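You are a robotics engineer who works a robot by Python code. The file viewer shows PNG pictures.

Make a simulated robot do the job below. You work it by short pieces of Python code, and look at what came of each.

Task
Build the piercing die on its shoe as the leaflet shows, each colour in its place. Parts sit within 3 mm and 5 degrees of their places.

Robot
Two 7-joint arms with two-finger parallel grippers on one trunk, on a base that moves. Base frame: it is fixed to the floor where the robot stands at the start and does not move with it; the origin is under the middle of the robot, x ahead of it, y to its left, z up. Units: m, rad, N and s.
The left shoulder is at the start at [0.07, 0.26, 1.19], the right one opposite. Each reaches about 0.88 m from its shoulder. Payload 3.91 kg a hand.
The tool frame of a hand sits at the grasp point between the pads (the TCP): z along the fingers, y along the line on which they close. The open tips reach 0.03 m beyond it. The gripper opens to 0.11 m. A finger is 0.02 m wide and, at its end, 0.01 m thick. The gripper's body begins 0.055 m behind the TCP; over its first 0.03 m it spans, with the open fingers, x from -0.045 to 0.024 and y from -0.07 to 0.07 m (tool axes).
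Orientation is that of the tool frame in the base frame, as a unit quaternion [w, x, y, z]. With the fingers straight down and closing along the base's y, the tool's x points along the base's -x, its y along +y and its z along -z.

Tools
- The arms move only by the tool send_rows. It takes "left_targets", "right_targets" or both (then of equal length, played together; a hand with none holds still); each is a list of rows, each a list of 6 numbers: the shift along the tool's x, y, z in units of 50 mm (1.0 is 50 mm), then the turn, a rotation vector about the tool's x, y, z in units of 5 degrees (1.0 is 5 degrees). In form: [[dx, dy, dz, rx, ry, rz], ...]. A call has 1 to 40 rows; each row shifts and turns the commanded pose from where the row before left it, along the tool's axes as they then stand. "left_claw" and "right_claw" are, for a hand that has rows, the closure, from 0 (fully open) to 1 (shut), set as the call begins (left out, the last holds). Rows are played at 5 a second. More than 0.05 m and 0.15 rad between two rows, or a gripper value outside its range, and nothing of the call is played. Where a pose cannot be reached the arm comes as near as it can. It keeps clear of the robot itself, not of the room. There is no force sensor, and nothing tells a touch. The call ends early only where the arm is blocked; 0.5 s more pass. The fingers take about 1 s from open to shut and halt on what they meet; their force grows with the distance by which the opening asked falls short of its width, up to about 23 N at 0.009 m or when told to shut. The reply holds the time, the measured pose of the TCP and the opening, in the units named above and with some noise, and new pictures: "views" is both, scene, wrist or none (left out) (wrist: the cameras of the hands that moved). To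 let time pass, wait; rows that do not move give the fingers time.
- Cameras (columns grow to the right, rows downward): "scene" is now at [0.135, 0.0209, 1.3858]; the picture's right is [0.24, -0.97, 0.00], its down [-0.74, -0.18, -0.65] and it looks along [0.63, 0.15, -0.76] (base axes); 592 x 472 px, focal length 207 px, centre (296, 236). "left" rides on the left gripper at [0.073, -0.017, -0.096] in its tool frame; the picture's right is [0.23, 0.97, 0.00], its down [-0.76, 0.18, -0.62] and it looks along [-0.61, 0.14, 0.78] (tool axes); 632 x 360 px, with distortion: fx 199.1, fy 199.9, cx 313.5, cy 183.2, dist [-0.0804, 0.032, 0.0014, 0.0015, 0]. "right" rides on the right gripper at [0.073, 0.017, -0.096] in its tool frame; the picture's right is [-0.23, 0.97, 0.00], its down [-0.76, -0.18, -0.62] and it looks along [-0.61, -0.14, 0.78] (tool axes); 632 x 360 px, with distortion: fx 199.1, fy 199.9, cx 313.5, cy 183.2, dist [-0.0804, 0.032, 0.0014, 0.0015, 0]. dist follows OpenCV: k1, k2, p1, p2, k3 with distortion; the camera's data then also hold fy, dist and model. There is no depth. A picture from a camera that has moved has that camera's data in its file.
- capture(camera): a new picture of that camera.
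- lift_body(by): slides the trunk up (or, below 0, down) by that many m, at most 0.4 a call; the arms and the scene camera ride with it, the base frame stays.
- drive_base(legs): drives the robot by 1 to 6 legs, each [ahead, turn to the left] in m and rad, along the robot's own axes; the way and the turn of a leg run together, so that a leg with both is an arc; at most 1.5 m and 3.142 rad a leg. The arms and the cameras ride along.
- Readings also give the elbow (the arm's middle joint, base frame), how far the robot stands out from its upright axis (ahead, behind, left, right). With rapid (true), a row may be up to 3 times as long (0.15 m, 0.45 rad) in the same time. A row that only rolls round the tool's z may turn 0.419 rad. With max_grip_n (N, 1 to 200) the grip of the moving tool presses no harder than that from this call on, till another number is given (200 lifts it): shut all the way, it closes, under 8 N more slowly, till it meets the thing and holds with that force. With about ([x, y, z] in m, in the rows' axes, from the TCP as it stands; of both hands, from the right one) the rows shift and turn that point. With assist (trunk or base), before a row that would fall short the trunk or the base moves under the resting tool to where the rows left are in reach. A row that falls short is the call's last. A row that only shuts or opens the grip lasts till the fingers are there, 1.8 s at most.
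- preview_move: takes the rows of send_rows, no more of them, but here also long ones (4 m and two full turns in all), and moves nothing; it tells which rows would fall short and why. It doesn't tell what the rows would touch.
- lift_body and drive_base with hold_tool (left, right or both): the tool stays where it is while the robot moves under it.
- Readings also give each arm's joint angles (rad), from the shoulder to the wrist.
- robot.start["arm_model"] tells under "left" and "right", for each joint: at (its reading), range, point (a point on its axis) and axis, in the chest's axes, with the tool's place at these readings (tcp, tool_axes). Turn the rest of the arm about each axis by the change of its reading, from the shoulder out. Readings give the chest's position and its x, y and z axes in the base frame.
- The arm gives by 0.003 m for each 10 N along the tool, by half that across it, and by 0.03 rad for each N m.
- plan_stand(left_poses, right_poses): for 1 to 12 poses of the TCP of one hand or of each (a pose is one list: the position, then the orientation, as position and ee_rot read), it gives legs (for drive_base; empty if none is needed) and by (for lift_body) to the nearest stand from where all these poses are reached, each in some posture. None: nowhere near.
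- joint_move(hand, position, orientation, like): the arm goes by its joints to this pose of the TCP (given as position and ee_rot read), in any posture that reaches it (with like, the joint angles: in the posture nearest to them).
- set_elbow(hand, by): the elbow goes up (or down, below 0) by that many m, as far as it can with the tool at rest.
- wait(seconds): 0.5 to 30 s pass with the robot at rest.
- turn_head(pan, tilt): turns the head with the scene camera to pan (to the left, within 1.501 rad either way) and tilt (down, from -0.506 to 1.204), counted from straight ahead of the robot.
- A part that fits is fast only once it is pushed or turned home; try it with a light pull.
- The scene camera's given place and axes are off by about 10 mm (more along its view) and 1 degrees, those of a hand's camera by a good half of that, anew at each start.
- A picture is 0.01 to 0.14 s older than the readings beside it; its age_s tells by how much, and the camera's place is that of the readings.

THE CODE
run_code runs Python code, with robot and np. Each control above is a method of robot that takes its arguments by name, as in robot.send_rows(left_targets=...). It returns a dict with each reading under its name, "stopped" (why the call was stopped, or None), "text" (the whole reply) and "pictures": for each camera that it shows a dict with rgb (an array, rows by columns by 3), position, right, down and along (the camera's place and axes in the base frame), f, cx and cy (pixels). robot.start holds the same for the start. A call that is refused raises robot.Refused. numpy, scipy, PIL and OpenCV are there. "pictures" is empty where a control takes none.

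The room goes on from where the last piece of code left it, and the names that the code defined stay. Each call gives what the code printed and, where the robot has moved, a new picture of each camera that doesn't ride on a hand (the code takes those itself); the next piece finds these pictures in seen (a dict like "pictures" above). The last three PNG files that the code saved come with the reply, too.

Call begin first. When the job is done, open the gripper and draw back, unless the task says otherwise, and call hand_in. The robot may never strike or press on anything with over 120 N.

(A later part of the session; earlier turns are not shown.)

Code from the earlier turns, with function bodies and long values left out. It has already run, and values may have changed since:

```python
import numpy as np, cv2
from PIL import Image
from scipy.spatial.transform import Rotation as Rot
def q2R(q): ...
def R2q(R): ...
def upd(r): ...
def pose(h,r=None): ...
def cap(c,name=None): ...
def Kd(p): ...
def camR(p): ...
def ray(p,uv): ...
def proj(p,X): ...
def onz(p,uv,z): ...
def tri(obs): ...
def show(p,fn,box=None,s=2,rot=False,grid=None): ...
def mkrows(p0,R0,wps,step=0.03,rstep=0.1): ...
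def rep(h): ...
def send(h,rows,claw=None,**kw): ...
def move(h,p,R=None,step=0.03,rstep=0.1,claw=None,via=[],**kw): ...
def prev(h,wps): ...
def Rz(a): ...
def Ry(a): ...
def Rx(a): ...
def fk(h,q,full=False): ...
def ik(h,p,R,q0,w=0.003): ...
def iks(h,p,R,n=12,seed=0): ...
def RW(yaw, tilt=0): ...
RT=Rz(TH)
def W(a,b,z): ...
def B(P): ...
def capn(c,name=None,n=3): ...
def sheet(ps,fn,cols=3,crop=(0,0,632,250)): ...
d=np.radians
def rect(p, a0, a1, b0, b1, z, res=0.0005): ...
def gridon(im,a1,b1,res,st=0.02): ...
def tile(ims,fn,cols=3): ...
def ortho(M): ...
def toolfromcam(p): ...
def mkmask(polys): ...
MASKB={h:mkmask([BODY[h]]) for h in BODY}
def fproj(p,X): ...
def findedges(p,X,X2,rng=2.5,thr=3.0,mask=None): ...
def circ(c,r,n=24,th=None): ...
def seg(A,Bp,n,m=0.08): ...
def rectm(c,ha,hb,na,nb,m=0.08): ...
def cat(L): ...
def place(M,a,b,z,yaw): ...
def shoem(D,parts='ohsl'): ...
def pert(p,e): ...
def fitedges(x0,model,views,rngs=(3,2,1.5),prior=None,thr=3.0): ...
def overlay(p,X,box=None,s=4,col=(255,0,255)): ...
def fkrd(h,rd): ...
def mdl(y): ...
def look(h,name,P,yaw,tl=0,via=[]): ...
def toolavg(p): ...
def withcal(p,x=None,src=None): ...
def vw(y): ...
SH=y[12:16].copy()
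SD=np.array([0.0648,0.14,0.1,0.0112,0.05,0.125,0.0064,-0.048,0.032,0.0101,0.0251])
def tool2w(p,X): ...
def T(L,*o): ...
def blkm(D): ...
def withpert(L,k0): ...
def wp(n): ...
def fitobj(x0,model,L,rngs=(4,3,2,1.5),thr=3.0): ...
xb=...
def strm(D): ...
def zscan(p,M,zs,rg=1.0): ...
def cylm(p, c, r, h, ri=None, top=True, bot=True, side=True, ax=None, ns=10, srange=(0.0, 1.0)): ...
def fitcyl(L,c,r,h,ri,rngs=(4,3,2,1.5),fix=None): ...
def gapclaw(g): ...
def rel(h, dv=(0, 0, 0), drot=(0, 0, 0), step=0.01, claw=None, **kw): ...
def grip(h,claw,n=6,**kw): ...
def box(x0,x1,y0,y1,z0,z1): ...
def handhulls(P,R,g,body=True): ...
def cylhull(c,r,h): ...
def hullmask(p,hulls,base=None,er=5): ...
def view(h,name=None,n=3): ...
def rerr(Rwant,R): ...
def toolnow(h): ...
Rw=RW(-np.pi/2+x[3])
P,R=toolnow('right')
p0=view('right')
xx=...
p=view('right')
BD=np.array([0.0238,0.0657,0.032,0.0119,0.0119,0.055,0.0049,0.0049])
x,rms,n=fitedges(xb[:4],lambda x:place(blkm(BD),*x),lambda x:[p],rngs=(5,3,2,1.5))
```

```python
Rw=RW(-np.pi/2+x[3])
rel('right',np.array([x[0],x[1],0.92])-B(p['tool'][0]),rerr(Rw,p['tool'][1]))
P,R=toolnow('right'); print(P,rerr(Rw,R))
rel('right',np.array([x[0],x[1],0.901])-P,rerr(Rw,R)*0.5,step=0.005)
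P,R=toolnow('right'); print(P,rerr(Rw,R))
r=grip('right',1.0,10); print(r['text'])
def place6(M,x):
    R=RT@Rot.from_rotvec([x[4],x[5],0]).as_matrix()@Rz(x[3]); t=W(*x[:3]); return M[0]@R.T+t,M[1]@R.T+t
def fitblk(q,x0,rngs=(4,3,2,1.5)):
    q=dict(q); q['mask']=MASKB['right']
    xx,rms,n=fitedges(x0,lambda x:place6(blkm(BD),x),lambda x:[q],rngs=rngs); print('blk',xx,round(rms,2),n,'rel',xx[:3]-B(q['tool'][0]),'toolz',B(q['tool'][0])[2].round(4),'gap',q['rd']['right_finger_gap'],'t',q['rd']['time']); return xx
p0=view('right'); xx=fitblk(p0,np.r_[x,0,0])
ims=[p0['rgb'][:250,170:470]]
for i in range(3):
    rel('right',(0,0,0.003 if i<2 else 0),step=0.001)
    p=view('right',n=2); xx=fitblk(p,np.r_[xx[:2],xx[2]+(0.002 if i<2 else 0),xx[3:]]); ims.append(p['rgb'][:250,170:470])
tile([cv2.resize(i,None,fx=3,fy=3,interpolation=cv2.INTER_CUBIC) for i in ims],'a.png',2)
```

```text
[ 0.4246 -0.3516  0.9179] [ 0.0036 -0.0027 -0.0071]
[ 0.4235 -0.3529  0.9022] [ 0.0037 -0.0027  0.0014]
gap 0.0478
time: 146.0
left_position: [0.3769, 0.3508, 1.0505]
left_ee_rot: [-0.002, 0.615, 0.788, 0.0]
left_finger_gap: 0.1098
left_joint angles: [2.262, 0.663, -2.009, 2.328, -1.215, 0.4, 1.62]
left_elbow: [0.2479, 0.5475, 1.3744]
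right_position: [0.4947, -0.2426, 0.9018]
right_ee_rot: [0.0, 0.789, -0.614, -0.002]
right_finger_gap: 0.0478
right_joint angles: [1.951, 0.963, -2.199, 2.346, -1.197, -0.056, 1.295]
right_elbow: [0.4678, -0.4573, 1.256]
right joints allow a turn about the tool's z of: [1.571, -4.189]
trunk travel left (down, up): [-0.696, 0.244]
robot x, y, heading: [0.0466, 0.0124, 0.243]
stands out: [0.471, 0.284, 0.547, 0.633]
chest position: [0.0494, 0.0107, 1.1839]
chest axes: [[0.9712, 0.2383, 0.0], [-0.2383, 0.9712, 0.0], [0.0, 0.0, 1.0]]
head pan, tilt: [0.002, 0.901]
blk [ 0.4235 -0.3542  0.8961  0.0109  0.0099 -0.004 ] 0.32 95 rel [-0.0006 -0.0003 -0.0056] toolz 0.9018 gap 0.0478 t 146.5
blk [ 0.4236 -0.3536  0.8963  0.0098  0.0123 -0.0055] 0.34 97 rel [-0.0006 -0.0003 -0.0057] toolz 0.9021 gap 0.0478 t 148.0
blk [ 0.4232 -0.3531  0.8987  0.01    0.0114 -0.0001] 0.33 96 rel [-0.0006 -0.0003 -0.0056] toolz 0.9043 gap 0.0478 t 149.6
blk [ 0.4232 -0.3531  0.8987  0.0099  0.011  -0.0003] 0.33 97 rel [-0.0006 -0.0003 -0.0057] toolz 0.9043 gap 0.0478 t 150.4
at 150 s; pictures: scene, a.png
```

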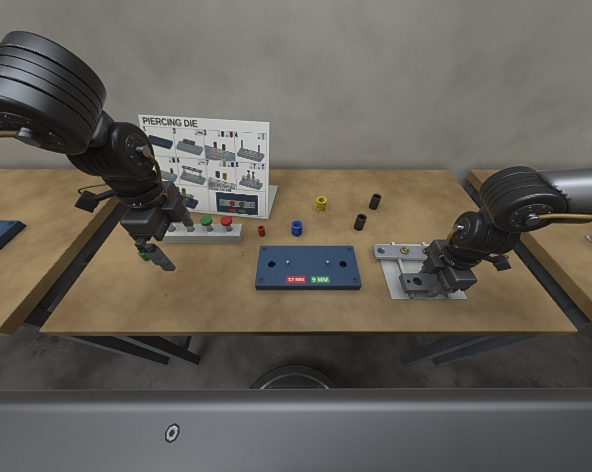

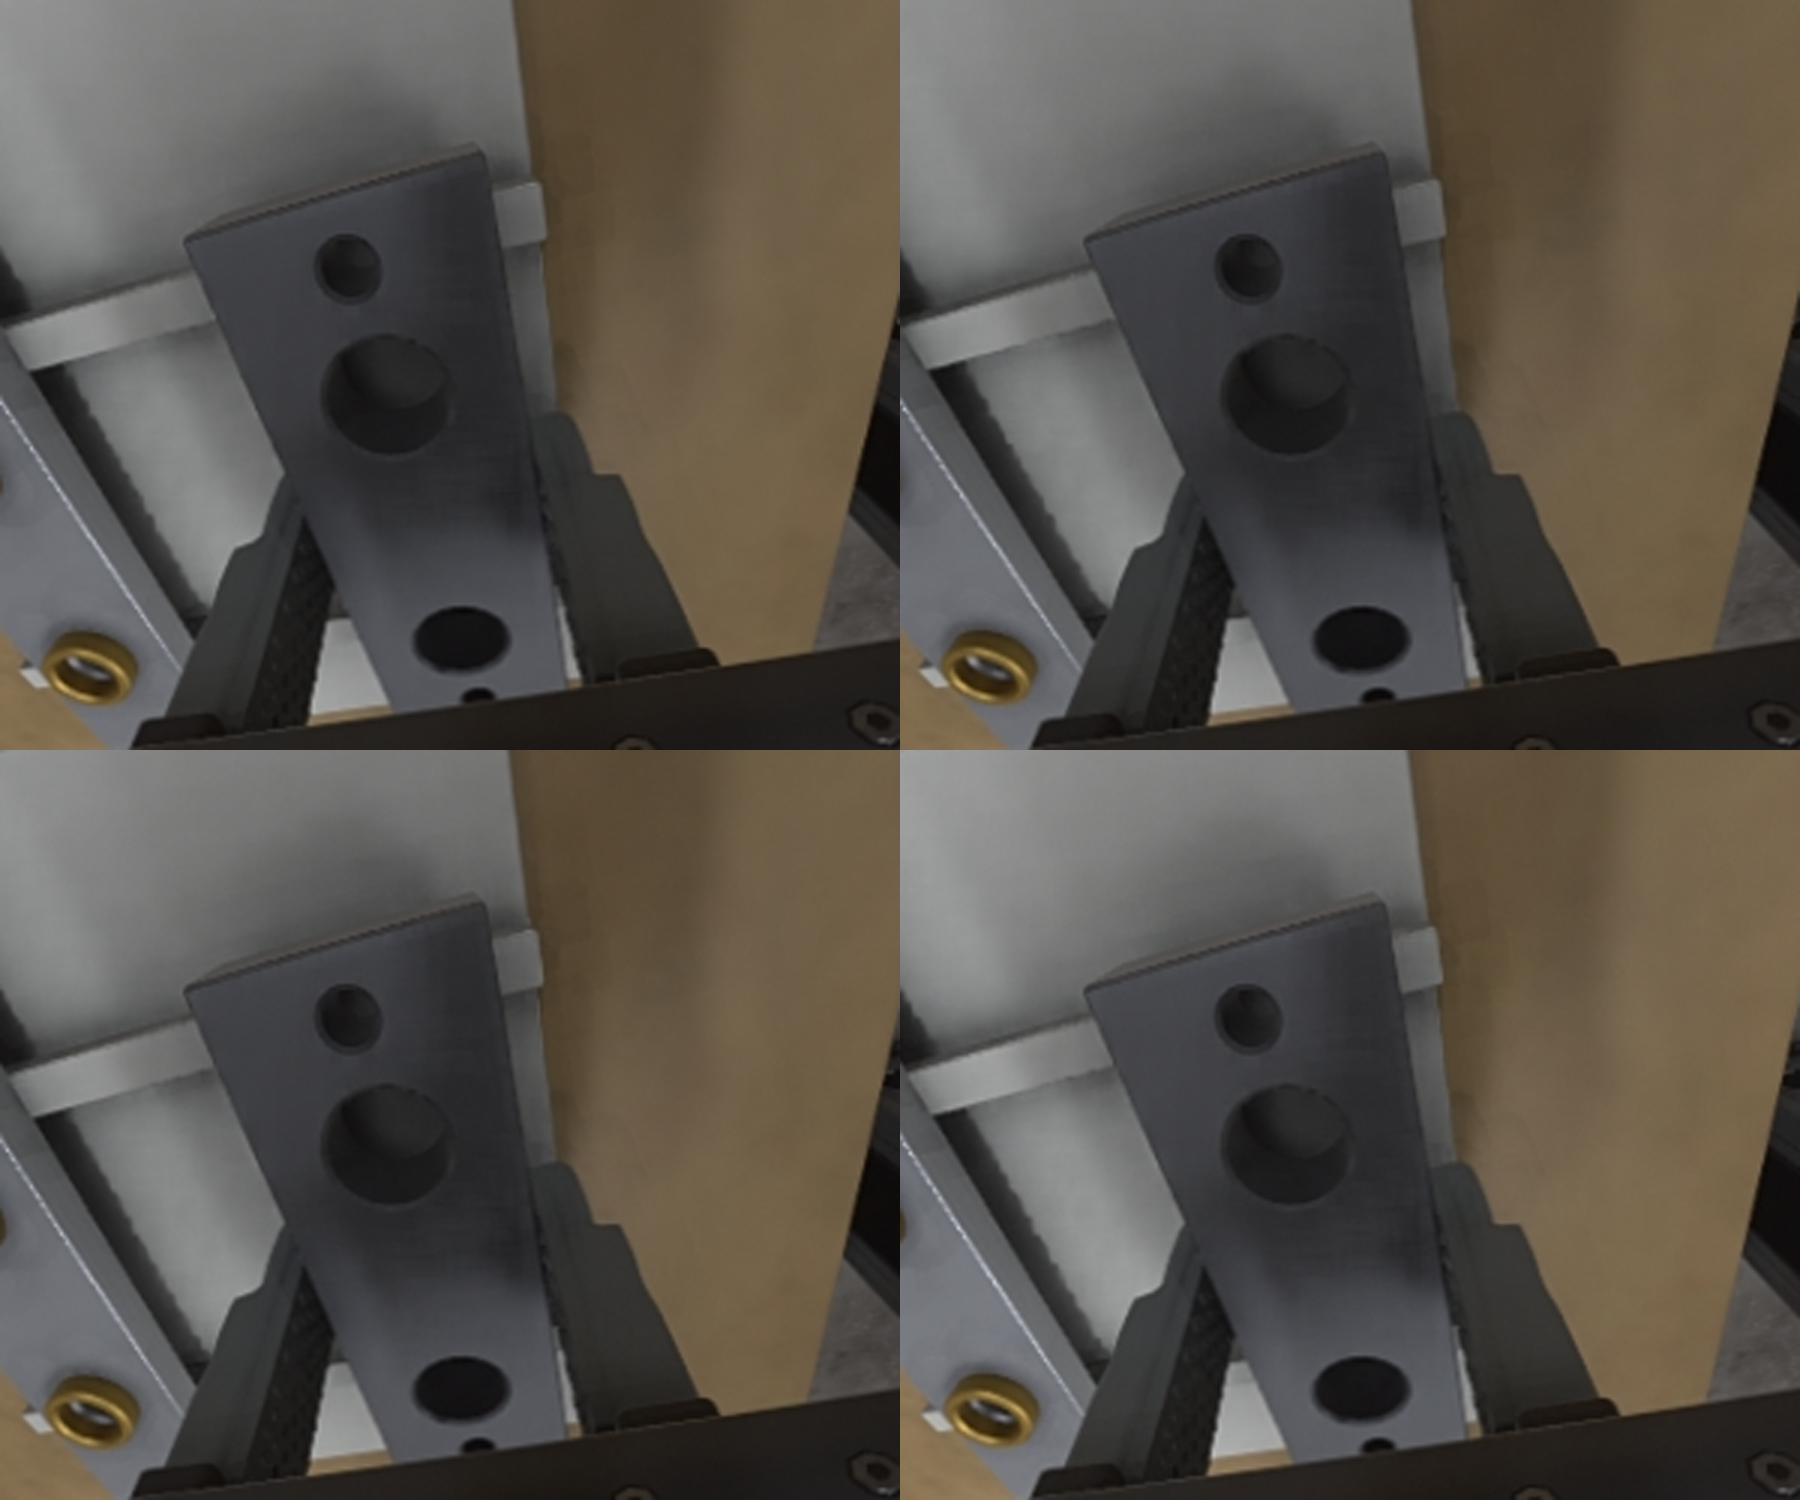

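```python
def smooth(h,dv,drot=(0,0,0),vmax=0.002,claw=None,nmin=3,**kw):
    # straight move with a sine speed profile; vmax = largest step per row; bench axes
    P,R=pose(h); dv=RT@np.array(dv,float); rv=RT@np.array(drot,float)
    L=max(np.linalg.norm(dv),np.linalg.norm(rv)*0.1)
    n=nmin
    while True:
        k=np.arange(n); w=np.minimum(1,np.minimum(k+1,n-k)/5.0); 
        if L/w.sum()*w.max()<=vmax: break
        n+=1
    assert n<=40, n
    s=np.cumsum(w)/w.sum()
    return send(h,mkrows(P,R,[(P+dv*t,Rot.from_rotvec(rv*t).as_matrix()@R) for t in s],1,1),claw,**kw)
def chk(xx,p_old):
    p=view('right',n=2); dP=B(p['tool'][0]-p_old['tool'][0])
    return fitblk(p,np.r_[xx[:3]+dP,xx[3:]]),p
for dz,v in ((0.005,0.001),(0.006,0.0012)):
    smooth('right',(0,0,dz),vmax=v); xx,p=chk(xx,p)
robot.wait(seconds=3); xx,p=chk(xx,p)
show(p,'a.png',(170,0,470,250),3)
```

```text
blk [ 0.4239 -0.3532  0.9031  0.0099  0.0122  0.0032] 0.33 96 rel [-0.0006 -0.0003 -0.0056] toolz 0.9087 gap 0.0478 t 152.6
blk [ 0.4228 -0.3533  0.9134  0.0113  0.0099  0.0089] 0.35 96 rel [-0.0006 -0.0003 -0.0056] toolz 0.919 gap 0.0478 t 156.2
blk [ 0.4228 -0.3533  0.9135  0.0108  0.0104  0.0072] 0.35 96 rel [-0.0006 -0.0003 -0.0056] toolz 0.9191 gap 0.0478 t 159.7
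at 160 s; pictures: scene, a.png
```

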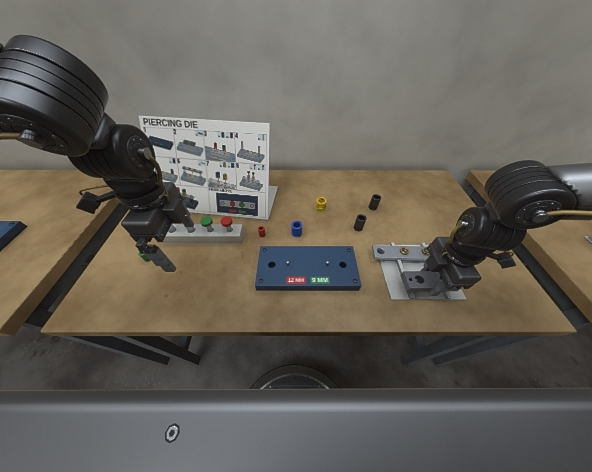

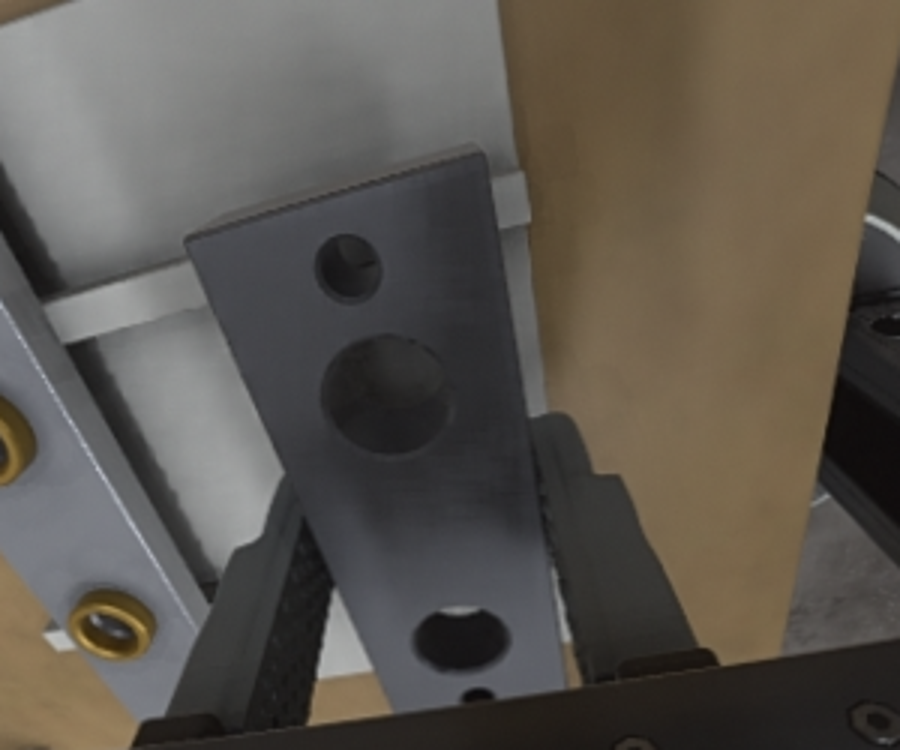

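```python
smooth('right',(0,0,0.024),vmax=0.0014); xx,p=chk(xx,p)
tgt=np.array([SH[0],SH[1],0.943])
ok=lambda: abs(xx[2]-B(p['tool'][0])[2]+0.0056)<0.0006
for i in range(3):
    if not ok(): print('slip'); break
    dv=(tgt-B(p['tool'][0]))/(3-i)
    smooth('right',dv,vmax=0.0033); xx,p=chk(xx,p)
show(p,'a.png',(150,0,480,250),4)
```

```text
blk [ 0.4225 -0.3537  0.9375  0.012  -0.0005  0.0674] 0.33 84 rel [-0.0005 -0.0004 -0.0046] toolz 0.9421 gap 0.0478 t 165.0
slip
at 165 s; pictures: scene, a.png
```

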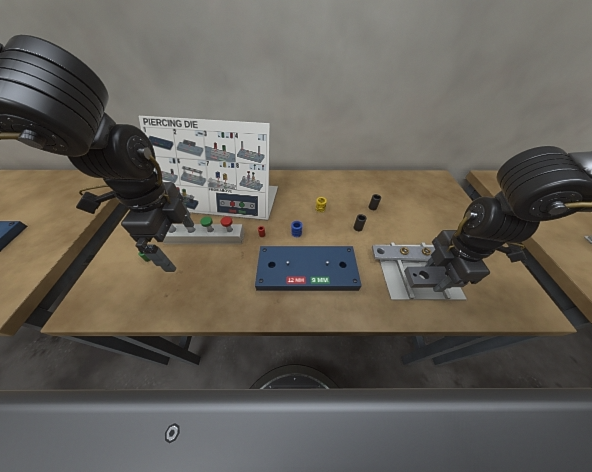

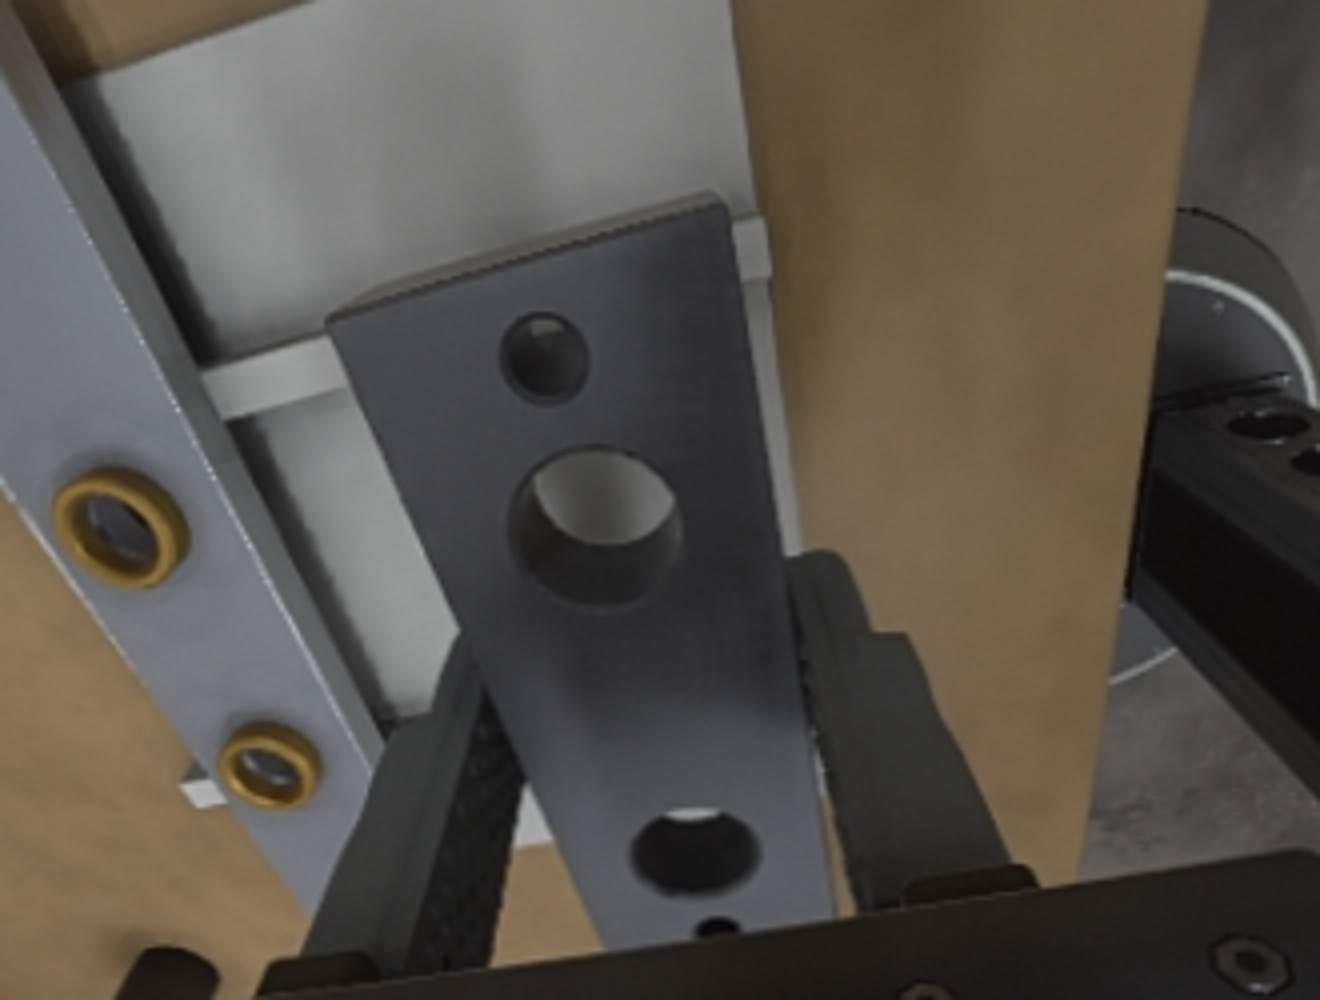

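```python
def track(pa,pb,bx):
    g=lambda p:cv2.GaussianBlur(cv2.cvtColor(p['rgb'],cv2.COLOR_RGB2GRAY).astype(np.float32),(0,0),0.8)
    def e(p):
        a=g(p); return np.hypot(cv2.Sobel(a,-1,1,0),cv2.Sobel(a,-1,0,1))**0.5
    x0,y0,x1,y1=bx; m=cv2.matchTemplate(e(pb)[y0-8:y1+8,x0-8:x1+8],e(pa)[y0:y1,x0:x1],cv2.TM_CCOEFF_NORMED)
    j,i=np.unravel_index(m.argmax(),m.shape); sub=lambda a,b,c:0.5*(a-c)/(a-2*b+c)
    if min(i,j)==0 or max(i,j)==16: return np.array([9,9.])
    return np.array([i-8+sub(*m[j,i-1:i+2]),j-8+sub(*m[j-1:j+2,i])])
def slipb(p): return np.r_[track(p0,p,(270,74,302,104)),track(p0,p,(305,196,343,226))]
print(slipb(p))
for i in range(3):
    if np.abs(slipb(p)).max()>1.0: print('slip'); break
    dv=(tgt-B(p['tool'][0]))/(3-i)
    smooth('right',dv,vmax=0.0033); p=view('right',n=2); print(B(p['tool'][0]),slipb(p),p['rd']['right_finger_gap'])
show(p,'a.png',(150,0,480,250),4)
```

```text
[ 0.0758  0.0737 -0.0541  0.3062]
[ 0.4412 -0.2471  0.9421] [-0.9816  1.3897 -0.0752  0.0106] 0.0478
slip
at 173 s; pictures: scene, a.png
```

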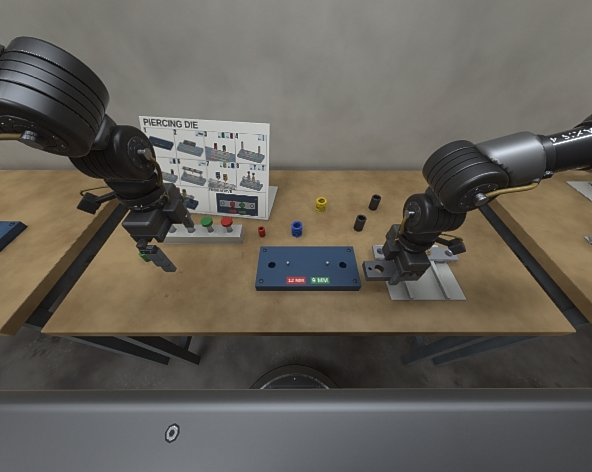

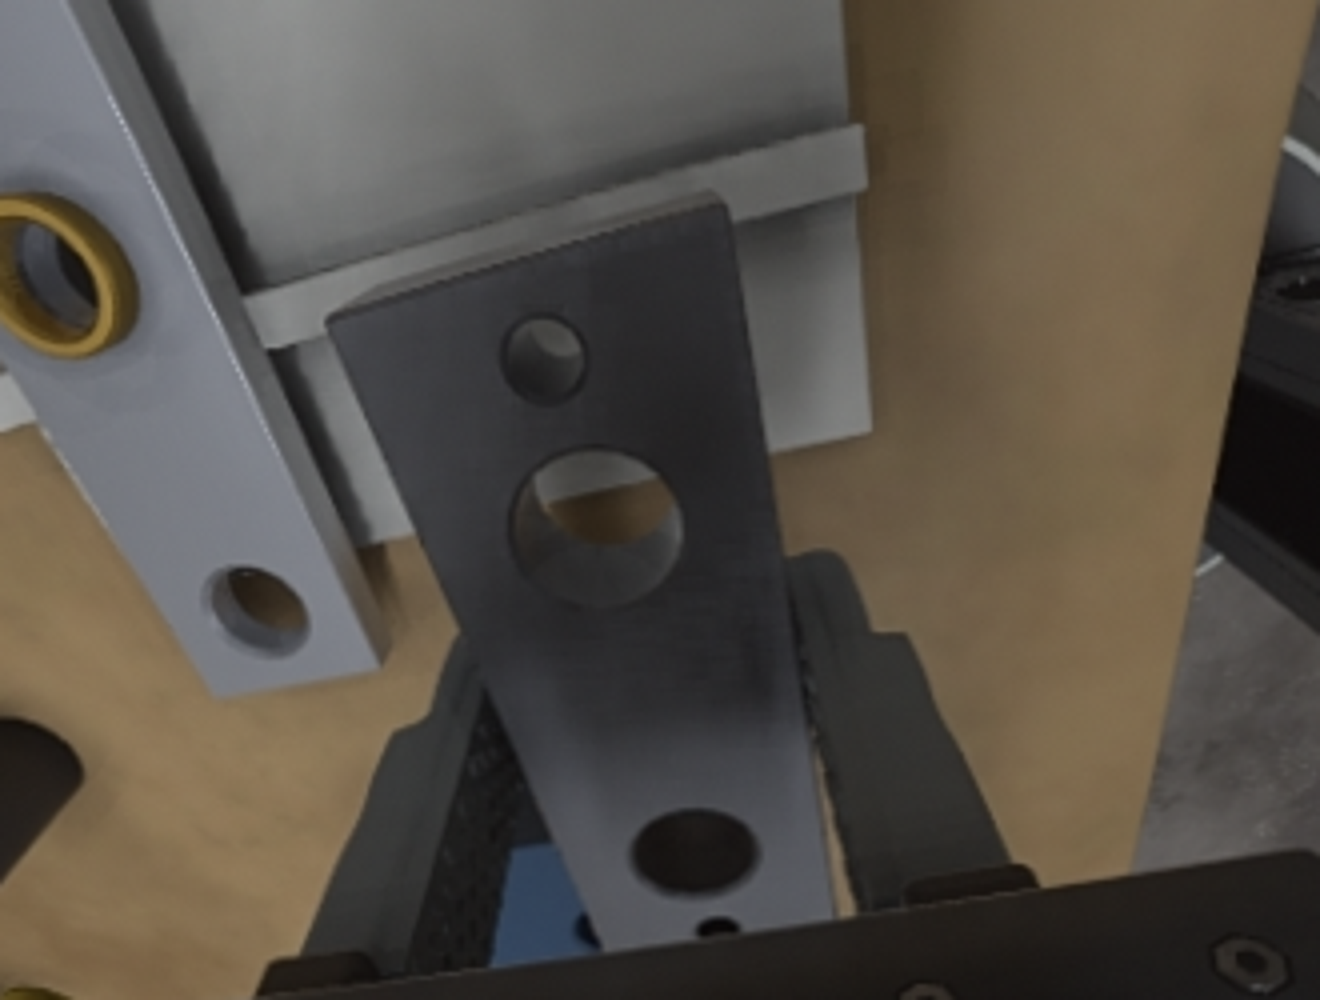

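```python
for i in range(2):
    if np.abs(slipb(p)[2:]).max()>1.0: print('slip'); break
    dv=(tgt-B(p['tool'][0]))/(2-i)
    smooth('right',dv,vmax=0.0033); p=view('right',n=3); print(B(p['tool'][0]),slipb(p),p['rd']['right_finger_gap'])
show(p,'a.png',(150,0,480,250),4)
Robs=RW(d(75),d(-28))
print(Robs[:,2]); prev('left',[(W(0.44,0.17,0.98),Robs)])
```

```text
[ 0.4623 -0.1416  0.9428] [-0.4362  0.5355  0.0534  0.2068] 0.0478
[ 0.4803 -0.037   0.9411] [-0.4575  0.4071  0.1131  0.2033] 0.0478
[ 0.0102  0.4694 -0.8829]
every row is in reach
at 189 s; pictures: scene, a.png
```

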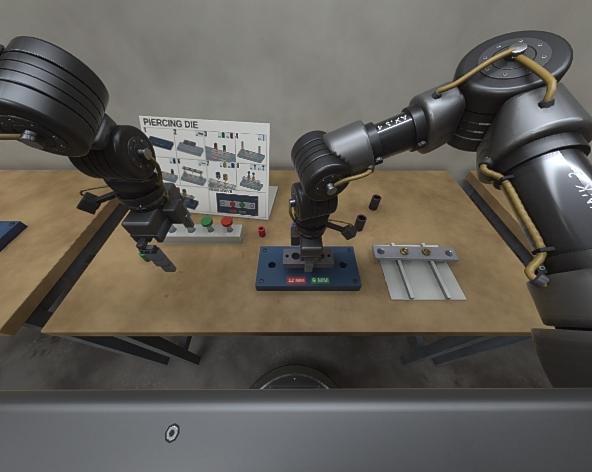

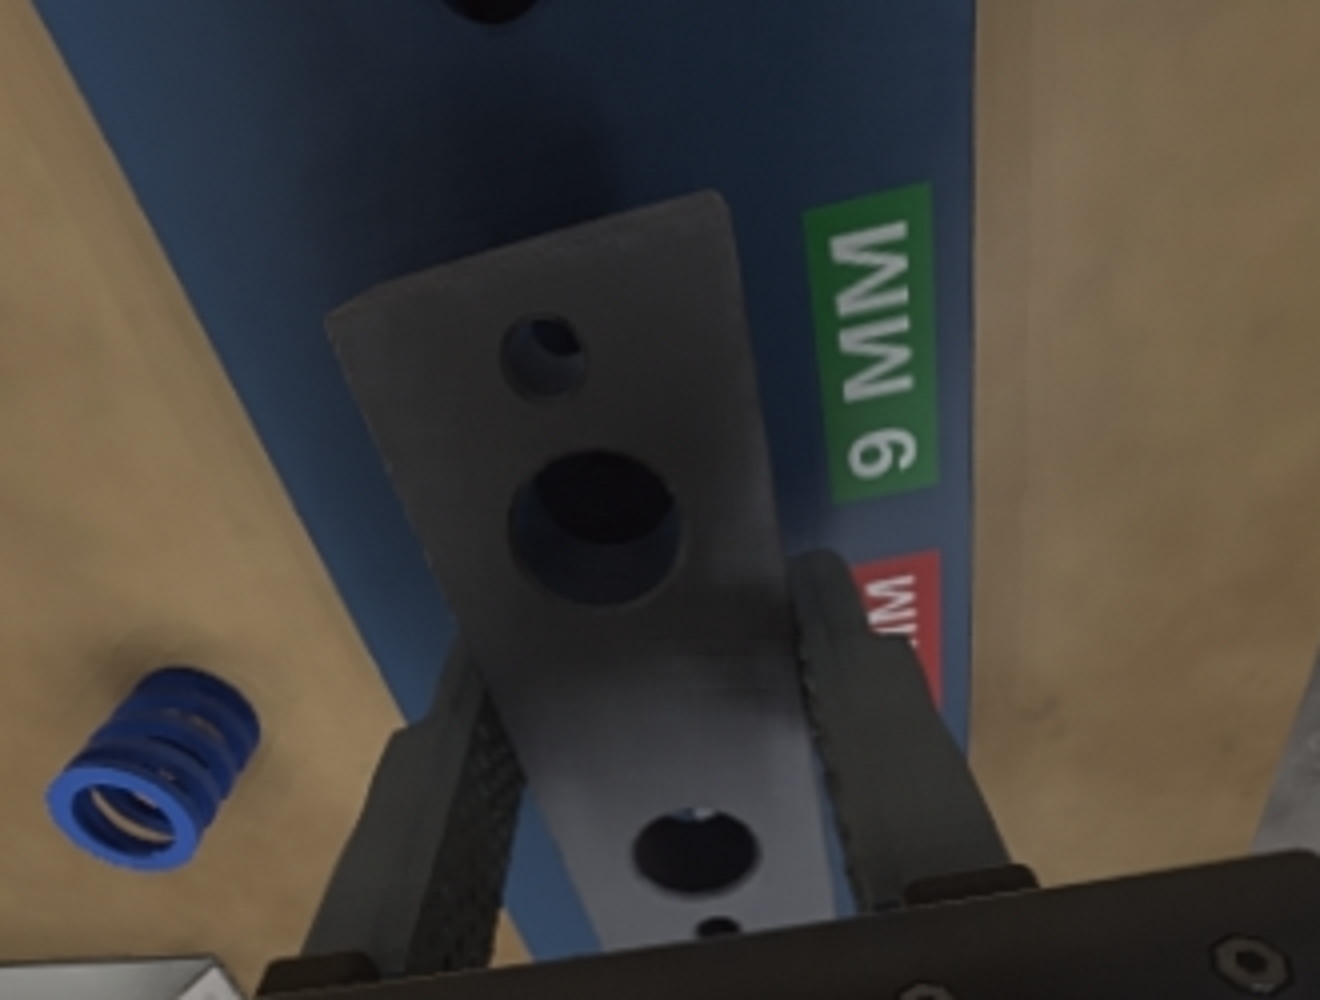

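```python
OBSL=(W(0.44,0.11,0.975),RW(d(110),d(25)))
move('left',*OBSL,step=0.02)
pl=view('left'); pr=view('right')
def blkhull(x): 
    return place6((box(-.024,.024,-.066,.066,-.022,0),)*2,x)[0]
def localize(p,hulls=[],extra=None,rngs=(3,2,1.5),sig=(0.0007,0.002),parts='ohsl',e0=None):
    q=dict(p); q['mask']=hullmask(p,hulls,p['mask0'])
    M=place(shoem(SD,parts),*SH)
    if extra is not None: M=cat([M,extra])
    w=np.array([1/sig[0]]*3+[1/sig[1]]*3)*0.7
    e,rms,n=fitedges(np.zeros(6),lambda e:M,lambda e:[pert(q,e)],rngs=rngs,prior=lambda e:e*w)
    o=pert(p,e); o['smask']=q['mask']; print(p['cam'],'loc',B(e[:3])*1000,B(e[3:])*1000,round(rms,2),n); return o
x0=np.r_[B(pr['tool'][0])+[-0.0006,-0.0003,-0.0058],xx[3],0,0]
prl=localize(pr,[blkhull(x0)]); pll=localize(pl,[blkhull(x0)])
SM=place(shoem(SD),*SH)[0]
tile([overlay(q,np.vstack([SM,place6(blkm(BD),x0)[0]]),(170,0,470,240),4) for q in (prl,pll)],'a.png',1)
```

```text
right loc [-0.3459  0.5452  0.0033] [-0.1224  0.0779 -0.1449] 0.15 69
left loc [-0.2107  0.1645 -0.0494] [ 1.4258 -0.7881  0.0182] 0.26 173
at 193 s; pictures: scene, a.png
```

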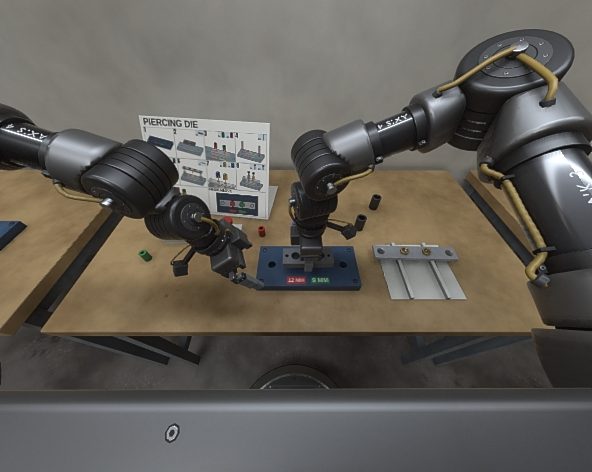

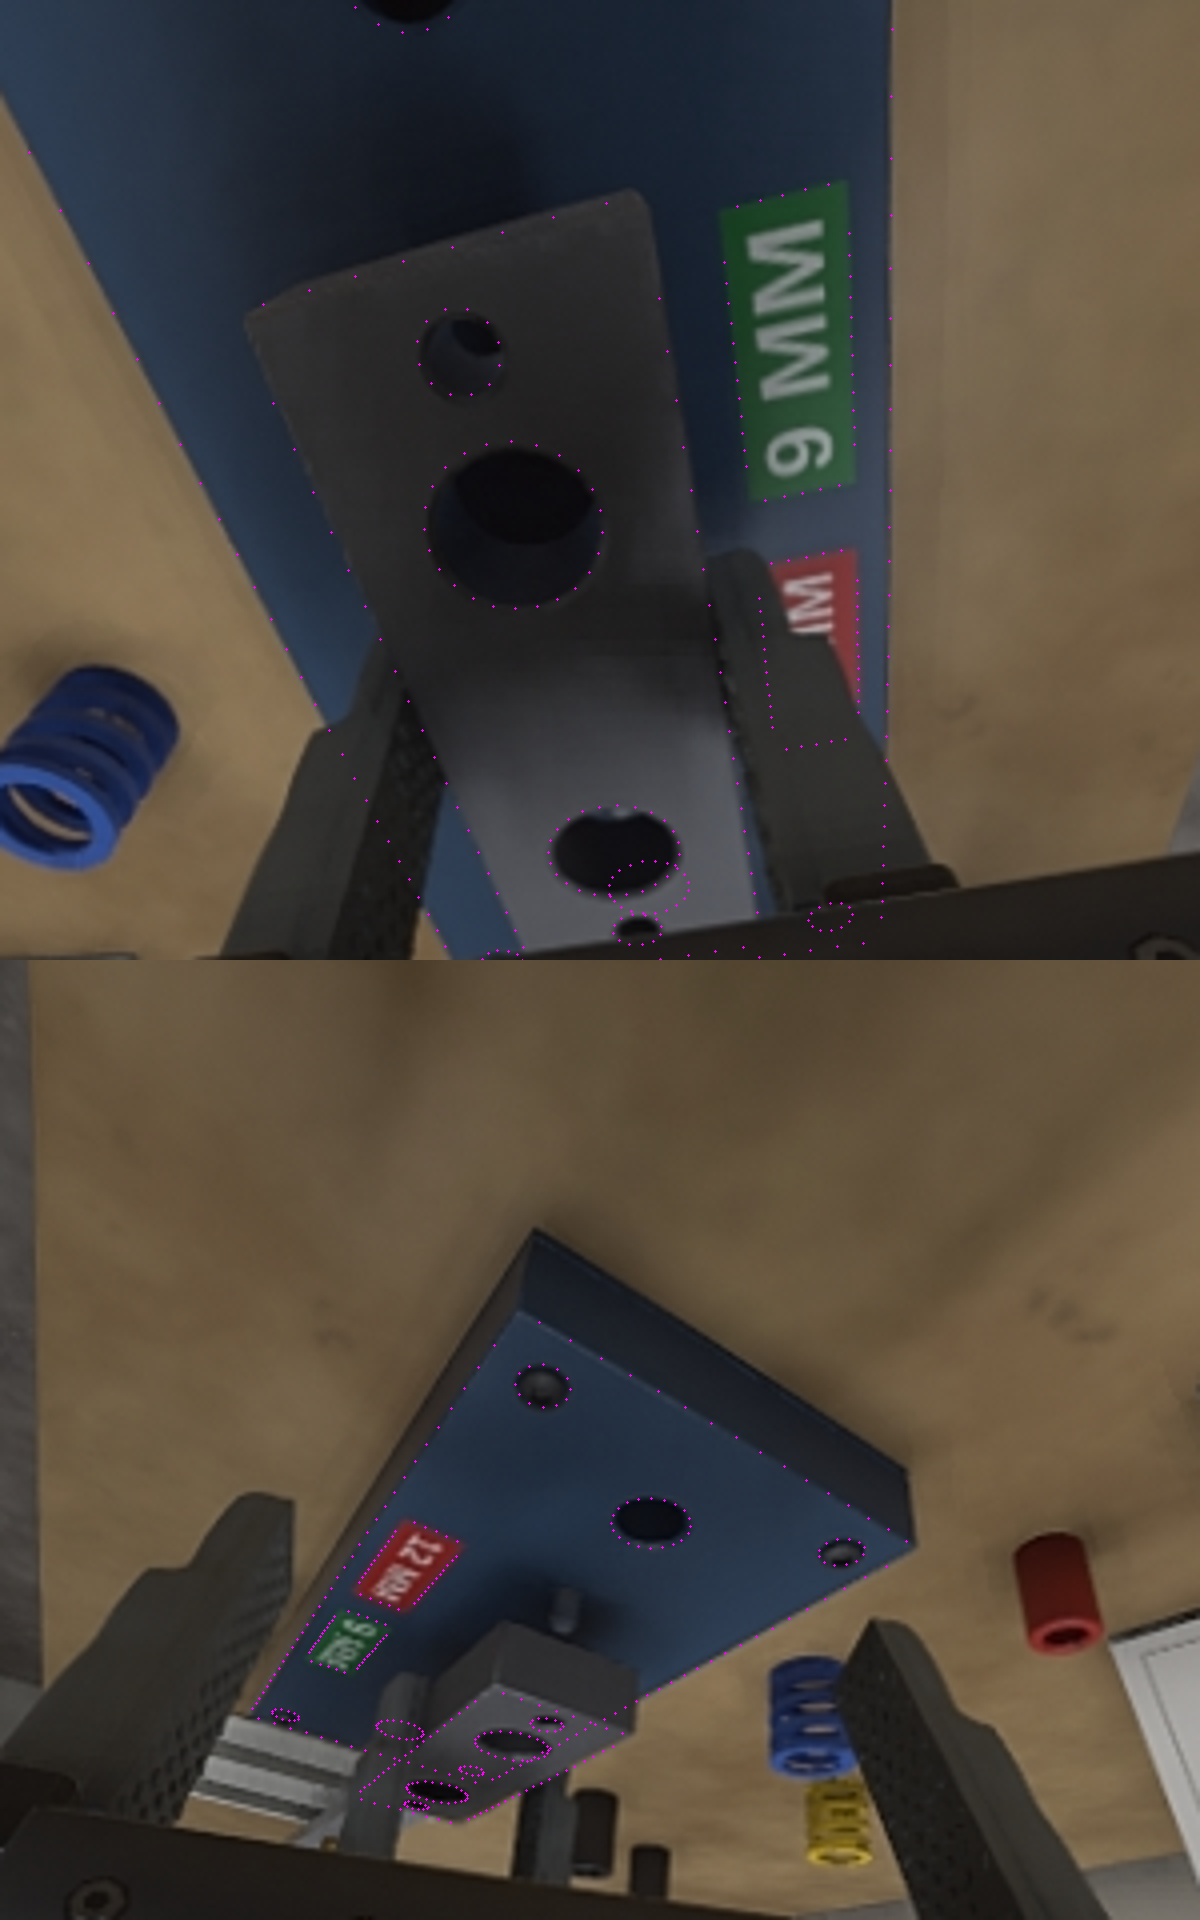

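```python
def blkm_obs():
    # what the left camera sees: top outline and holes, plus the left end's lower and upright edges
    return cat([blkm(BD),seg((-.024,.066,-.022),(.024,.066,-.022),10),seg((-.024,.066,-.022),(-.024,0.02,-.022),10),seg((.024,.066,0),(.024,.066,-.022),5),seg((-.024,.066,0),(-.024,.066,-.022),5)])
def measblk(x0):
    pl=view('left'); pr=view('right')
    prl=localize(pr,[blkhull(x0)]); pll=localize(pl,[blkhull(x0)])
    prl['mask']=MASKB['right']
    tl=rerr(prl['tool'][1],RW(-np.pi/2))
    x,rms,n=fitedges(x0,lambda x:[place6(blkm(BD),x),place6(blkm_obs(),x)],lambda x:[prl,pll],rngs=(3,2,1.5),prior=lambda x:(x[4:]-tl[:2])/0.004)
    print('block',x,round(rms,2),n,'| off',(x[:2]-SH[:2])*1000,'yaw',round((x[3]-SH[3])*1000,1),'bottom over shoe',round((x[2]-0.022-SH[2])*1000,1),'tool',B(prl['tool'][0]),tl)
    tile([overlay(q,np.vstack([SM,place6(blkm_obs(),x)[0]]),bx,5) for q,bx in ((prl,(170,30,420,230)),(pll,(190,40,440,240)))],'a.png',1)
    return x,prl,pll
x,prl,pll=measblk(x0)
smooth('right',(SH[0]-x[0],SH[1]-x[1],SH[2]+0.022+0.017-x[2]),(0,0,SH[3]-x[3]),vmax=0.001)
x,prl,pll=measblk(np.r_[SH[:2],SH[2]+0.039,SH[3],x[4:]])
```

```text
right loc [-0.3337  0.647   0.007 ] [-0.1342  0.0441 -0.1811] 0.16 69
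left loc [-0.3031 -0.0504  0.2192] [ 1.0533 -0.8509 -0.0847] 0.27 174
block [ 0.4798 -0.0368  0.9361  0.0068 -0.0003  0.0034] 0.35 180 | off [-1.1057  0.368 ] yaw 9.7 bottom over shoe 25.5 tool [ 0.4801 -0.0361  0.9426] [0.0012 0.0036 0.0078]
right loc [0.1317 0.4687 0.2281] [-0.4266 -0.1347 -0.3788] 0.16 70
left loc [-0.289   0.0485  0.1951] [ 1.0418 -0.749   0.1753] 0.27 177
block [ 0.4809 -0.0352  0.928   0.0011 -0.0002  0.0041] 0.34 167 | off [-0.0231  1.9975] yaw 4.0 bottom over shoe 17.4 tool [ 0.481  -0.0346  0.9346] [0.0008 0.004  0.0001]
at 198 s; pictures: scene, a.png
```

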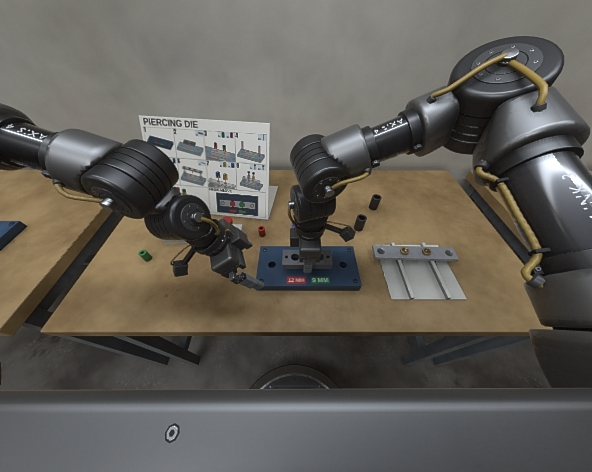

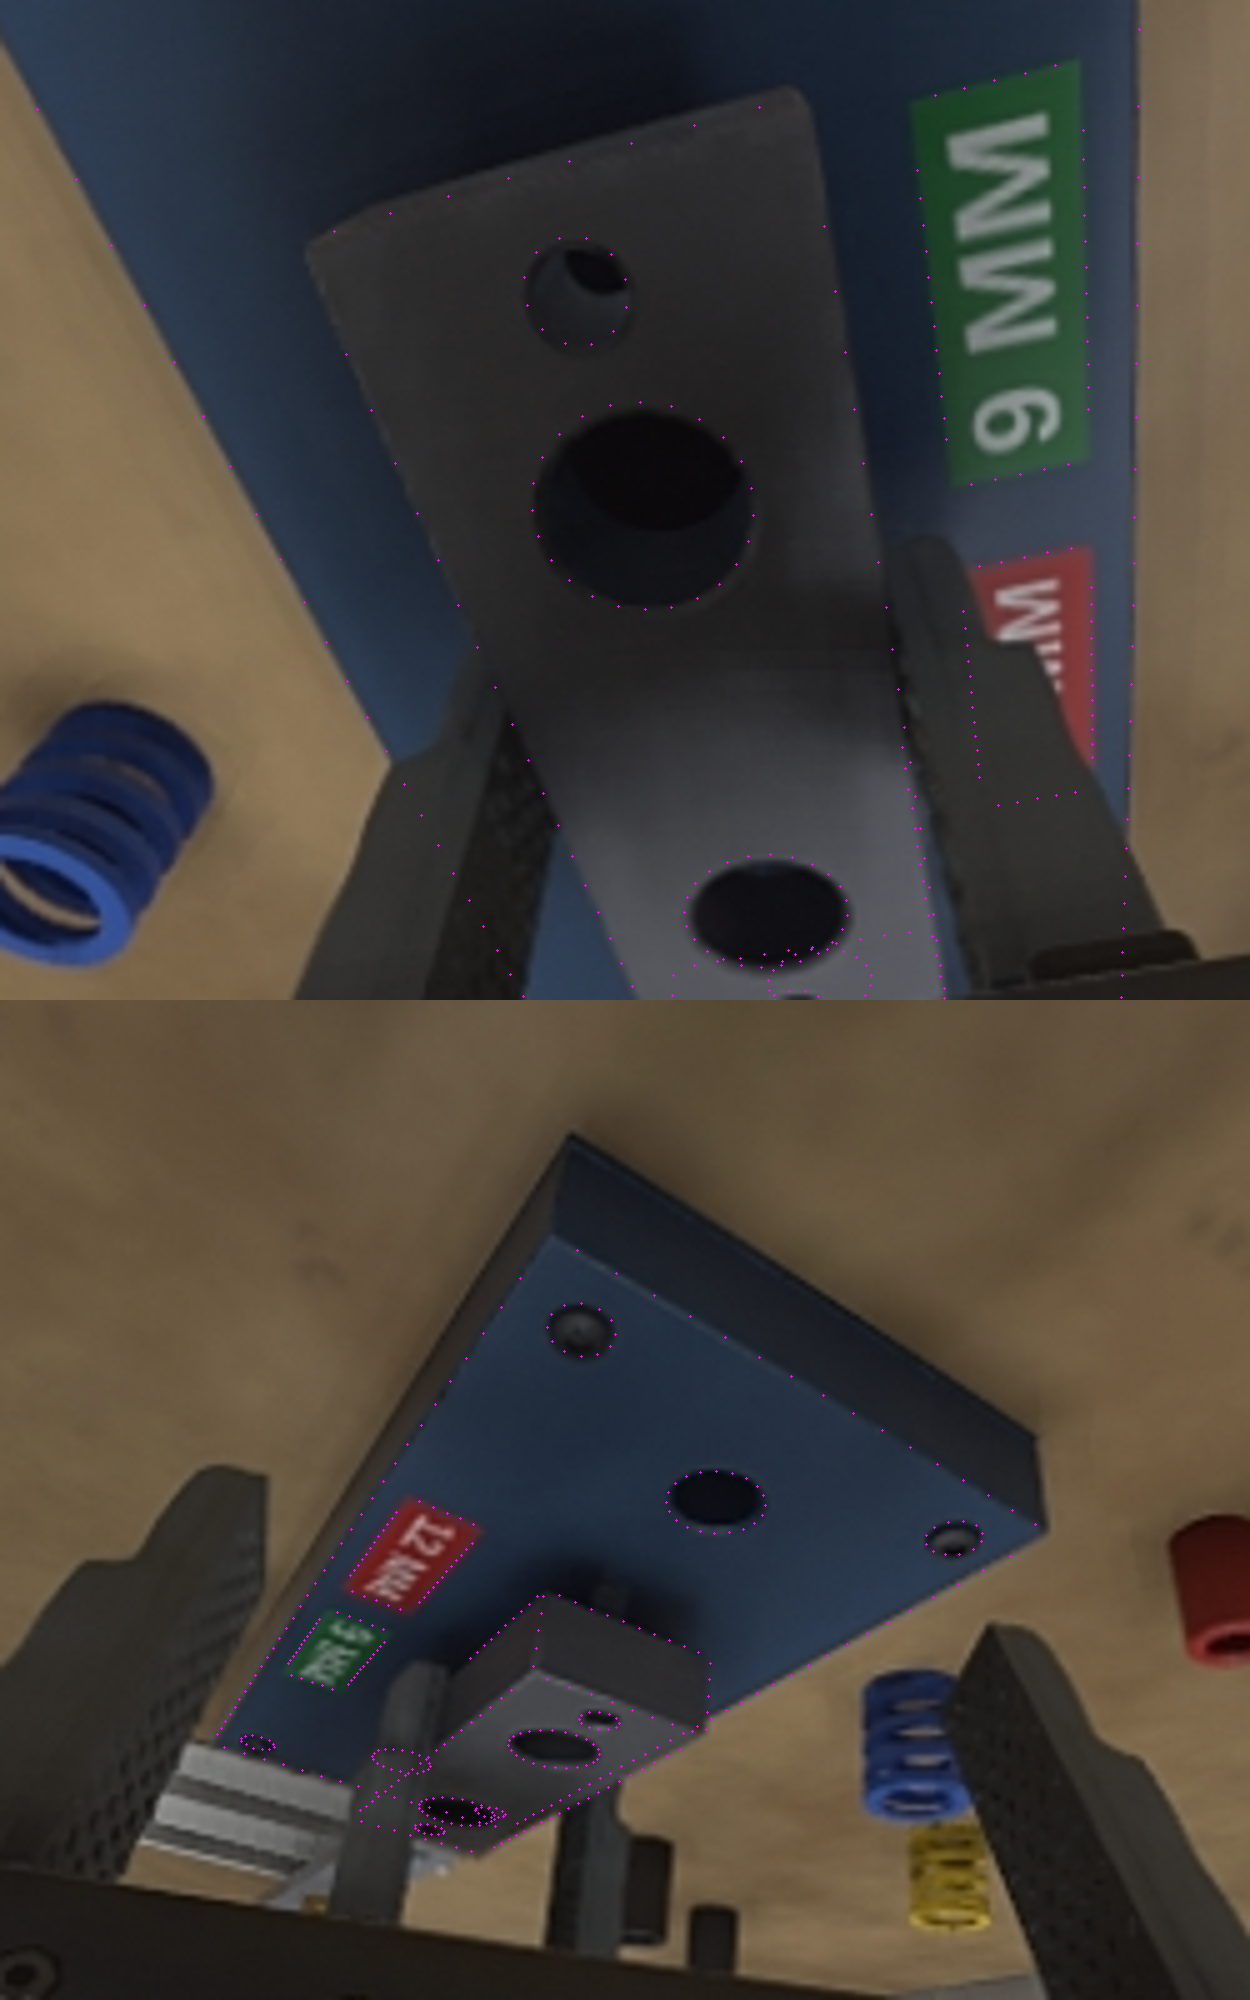

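```python
for i in range(3):
    dv=np.array([SH[0]-x[0],SH[1]-x[1],SH[2]+0.022+0.016-x[2]])
    smooth('right',dv,(0,0,SH[3]-x[3]),vmax=0.001)
    x,prl,pll=measblk(np.r_[x[:3]+dv*0.8,SH[3],x[4:]])
    if np.abs(x[:2]-SH[:2]).max()<0.0004: break
```

```text
right loc [-0.1906  0.5223  0.0745] [-0.4503 -0.0473 -0.256 ] 0.15 69
left loc [-0.3148  0.0318  0.127 ] [ 0.9699 -0.7353  0.2045] 0.26 174
block [ 0.481  -0.0364  0.9262  0.0088  0.0006  0.0053] 0.35 182 | off [0.0768 0.7247] yaw 11.7 bottom over shoe 15.6 tool [ 0.4813 -0.0367  0.9327] [ 0.0002  0.0049 -0.0012]
right loc [-0.6818  0.2618  0.2821] [-0.5863  0.1093 -0.2403] 0.14 71
left loc [-0.2982 -0.0326  0.3333] [ 1.114  -0.9267  0.0391] 0.27 176
block [ 0.4813 -0.0384  0.9271 -0.0075 -0.0011  0.003 ] 0.34 171 | off [ 0.4019 -1.2049] yaw -4.6 bottom over shoe 16.5 tool [ 0.4817 -0.0385  0.9331] [-0.0009  0.0025 -0.0134]
right loc [0.627  0.4768 0.2802] [-0.5036 -0.5207 -0.3936] 0.15 70
left loc [-0.3309 -0.0647  0.1724] [ 0.936  -0.7712  0.0731] 0.26 175
block [ 0.4803 -0.0371  0.9266 -0.0034 -0.0009  0.0025] 0.35 182 | off [-0.6     0.0076] yaw -0.5 bottom over shoe 16.0 tool [ 0.4808 -0.0373  0.9327] [-0.0006  0.002  -0.0126]
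at 204 s; pictures: scene, a.png
```

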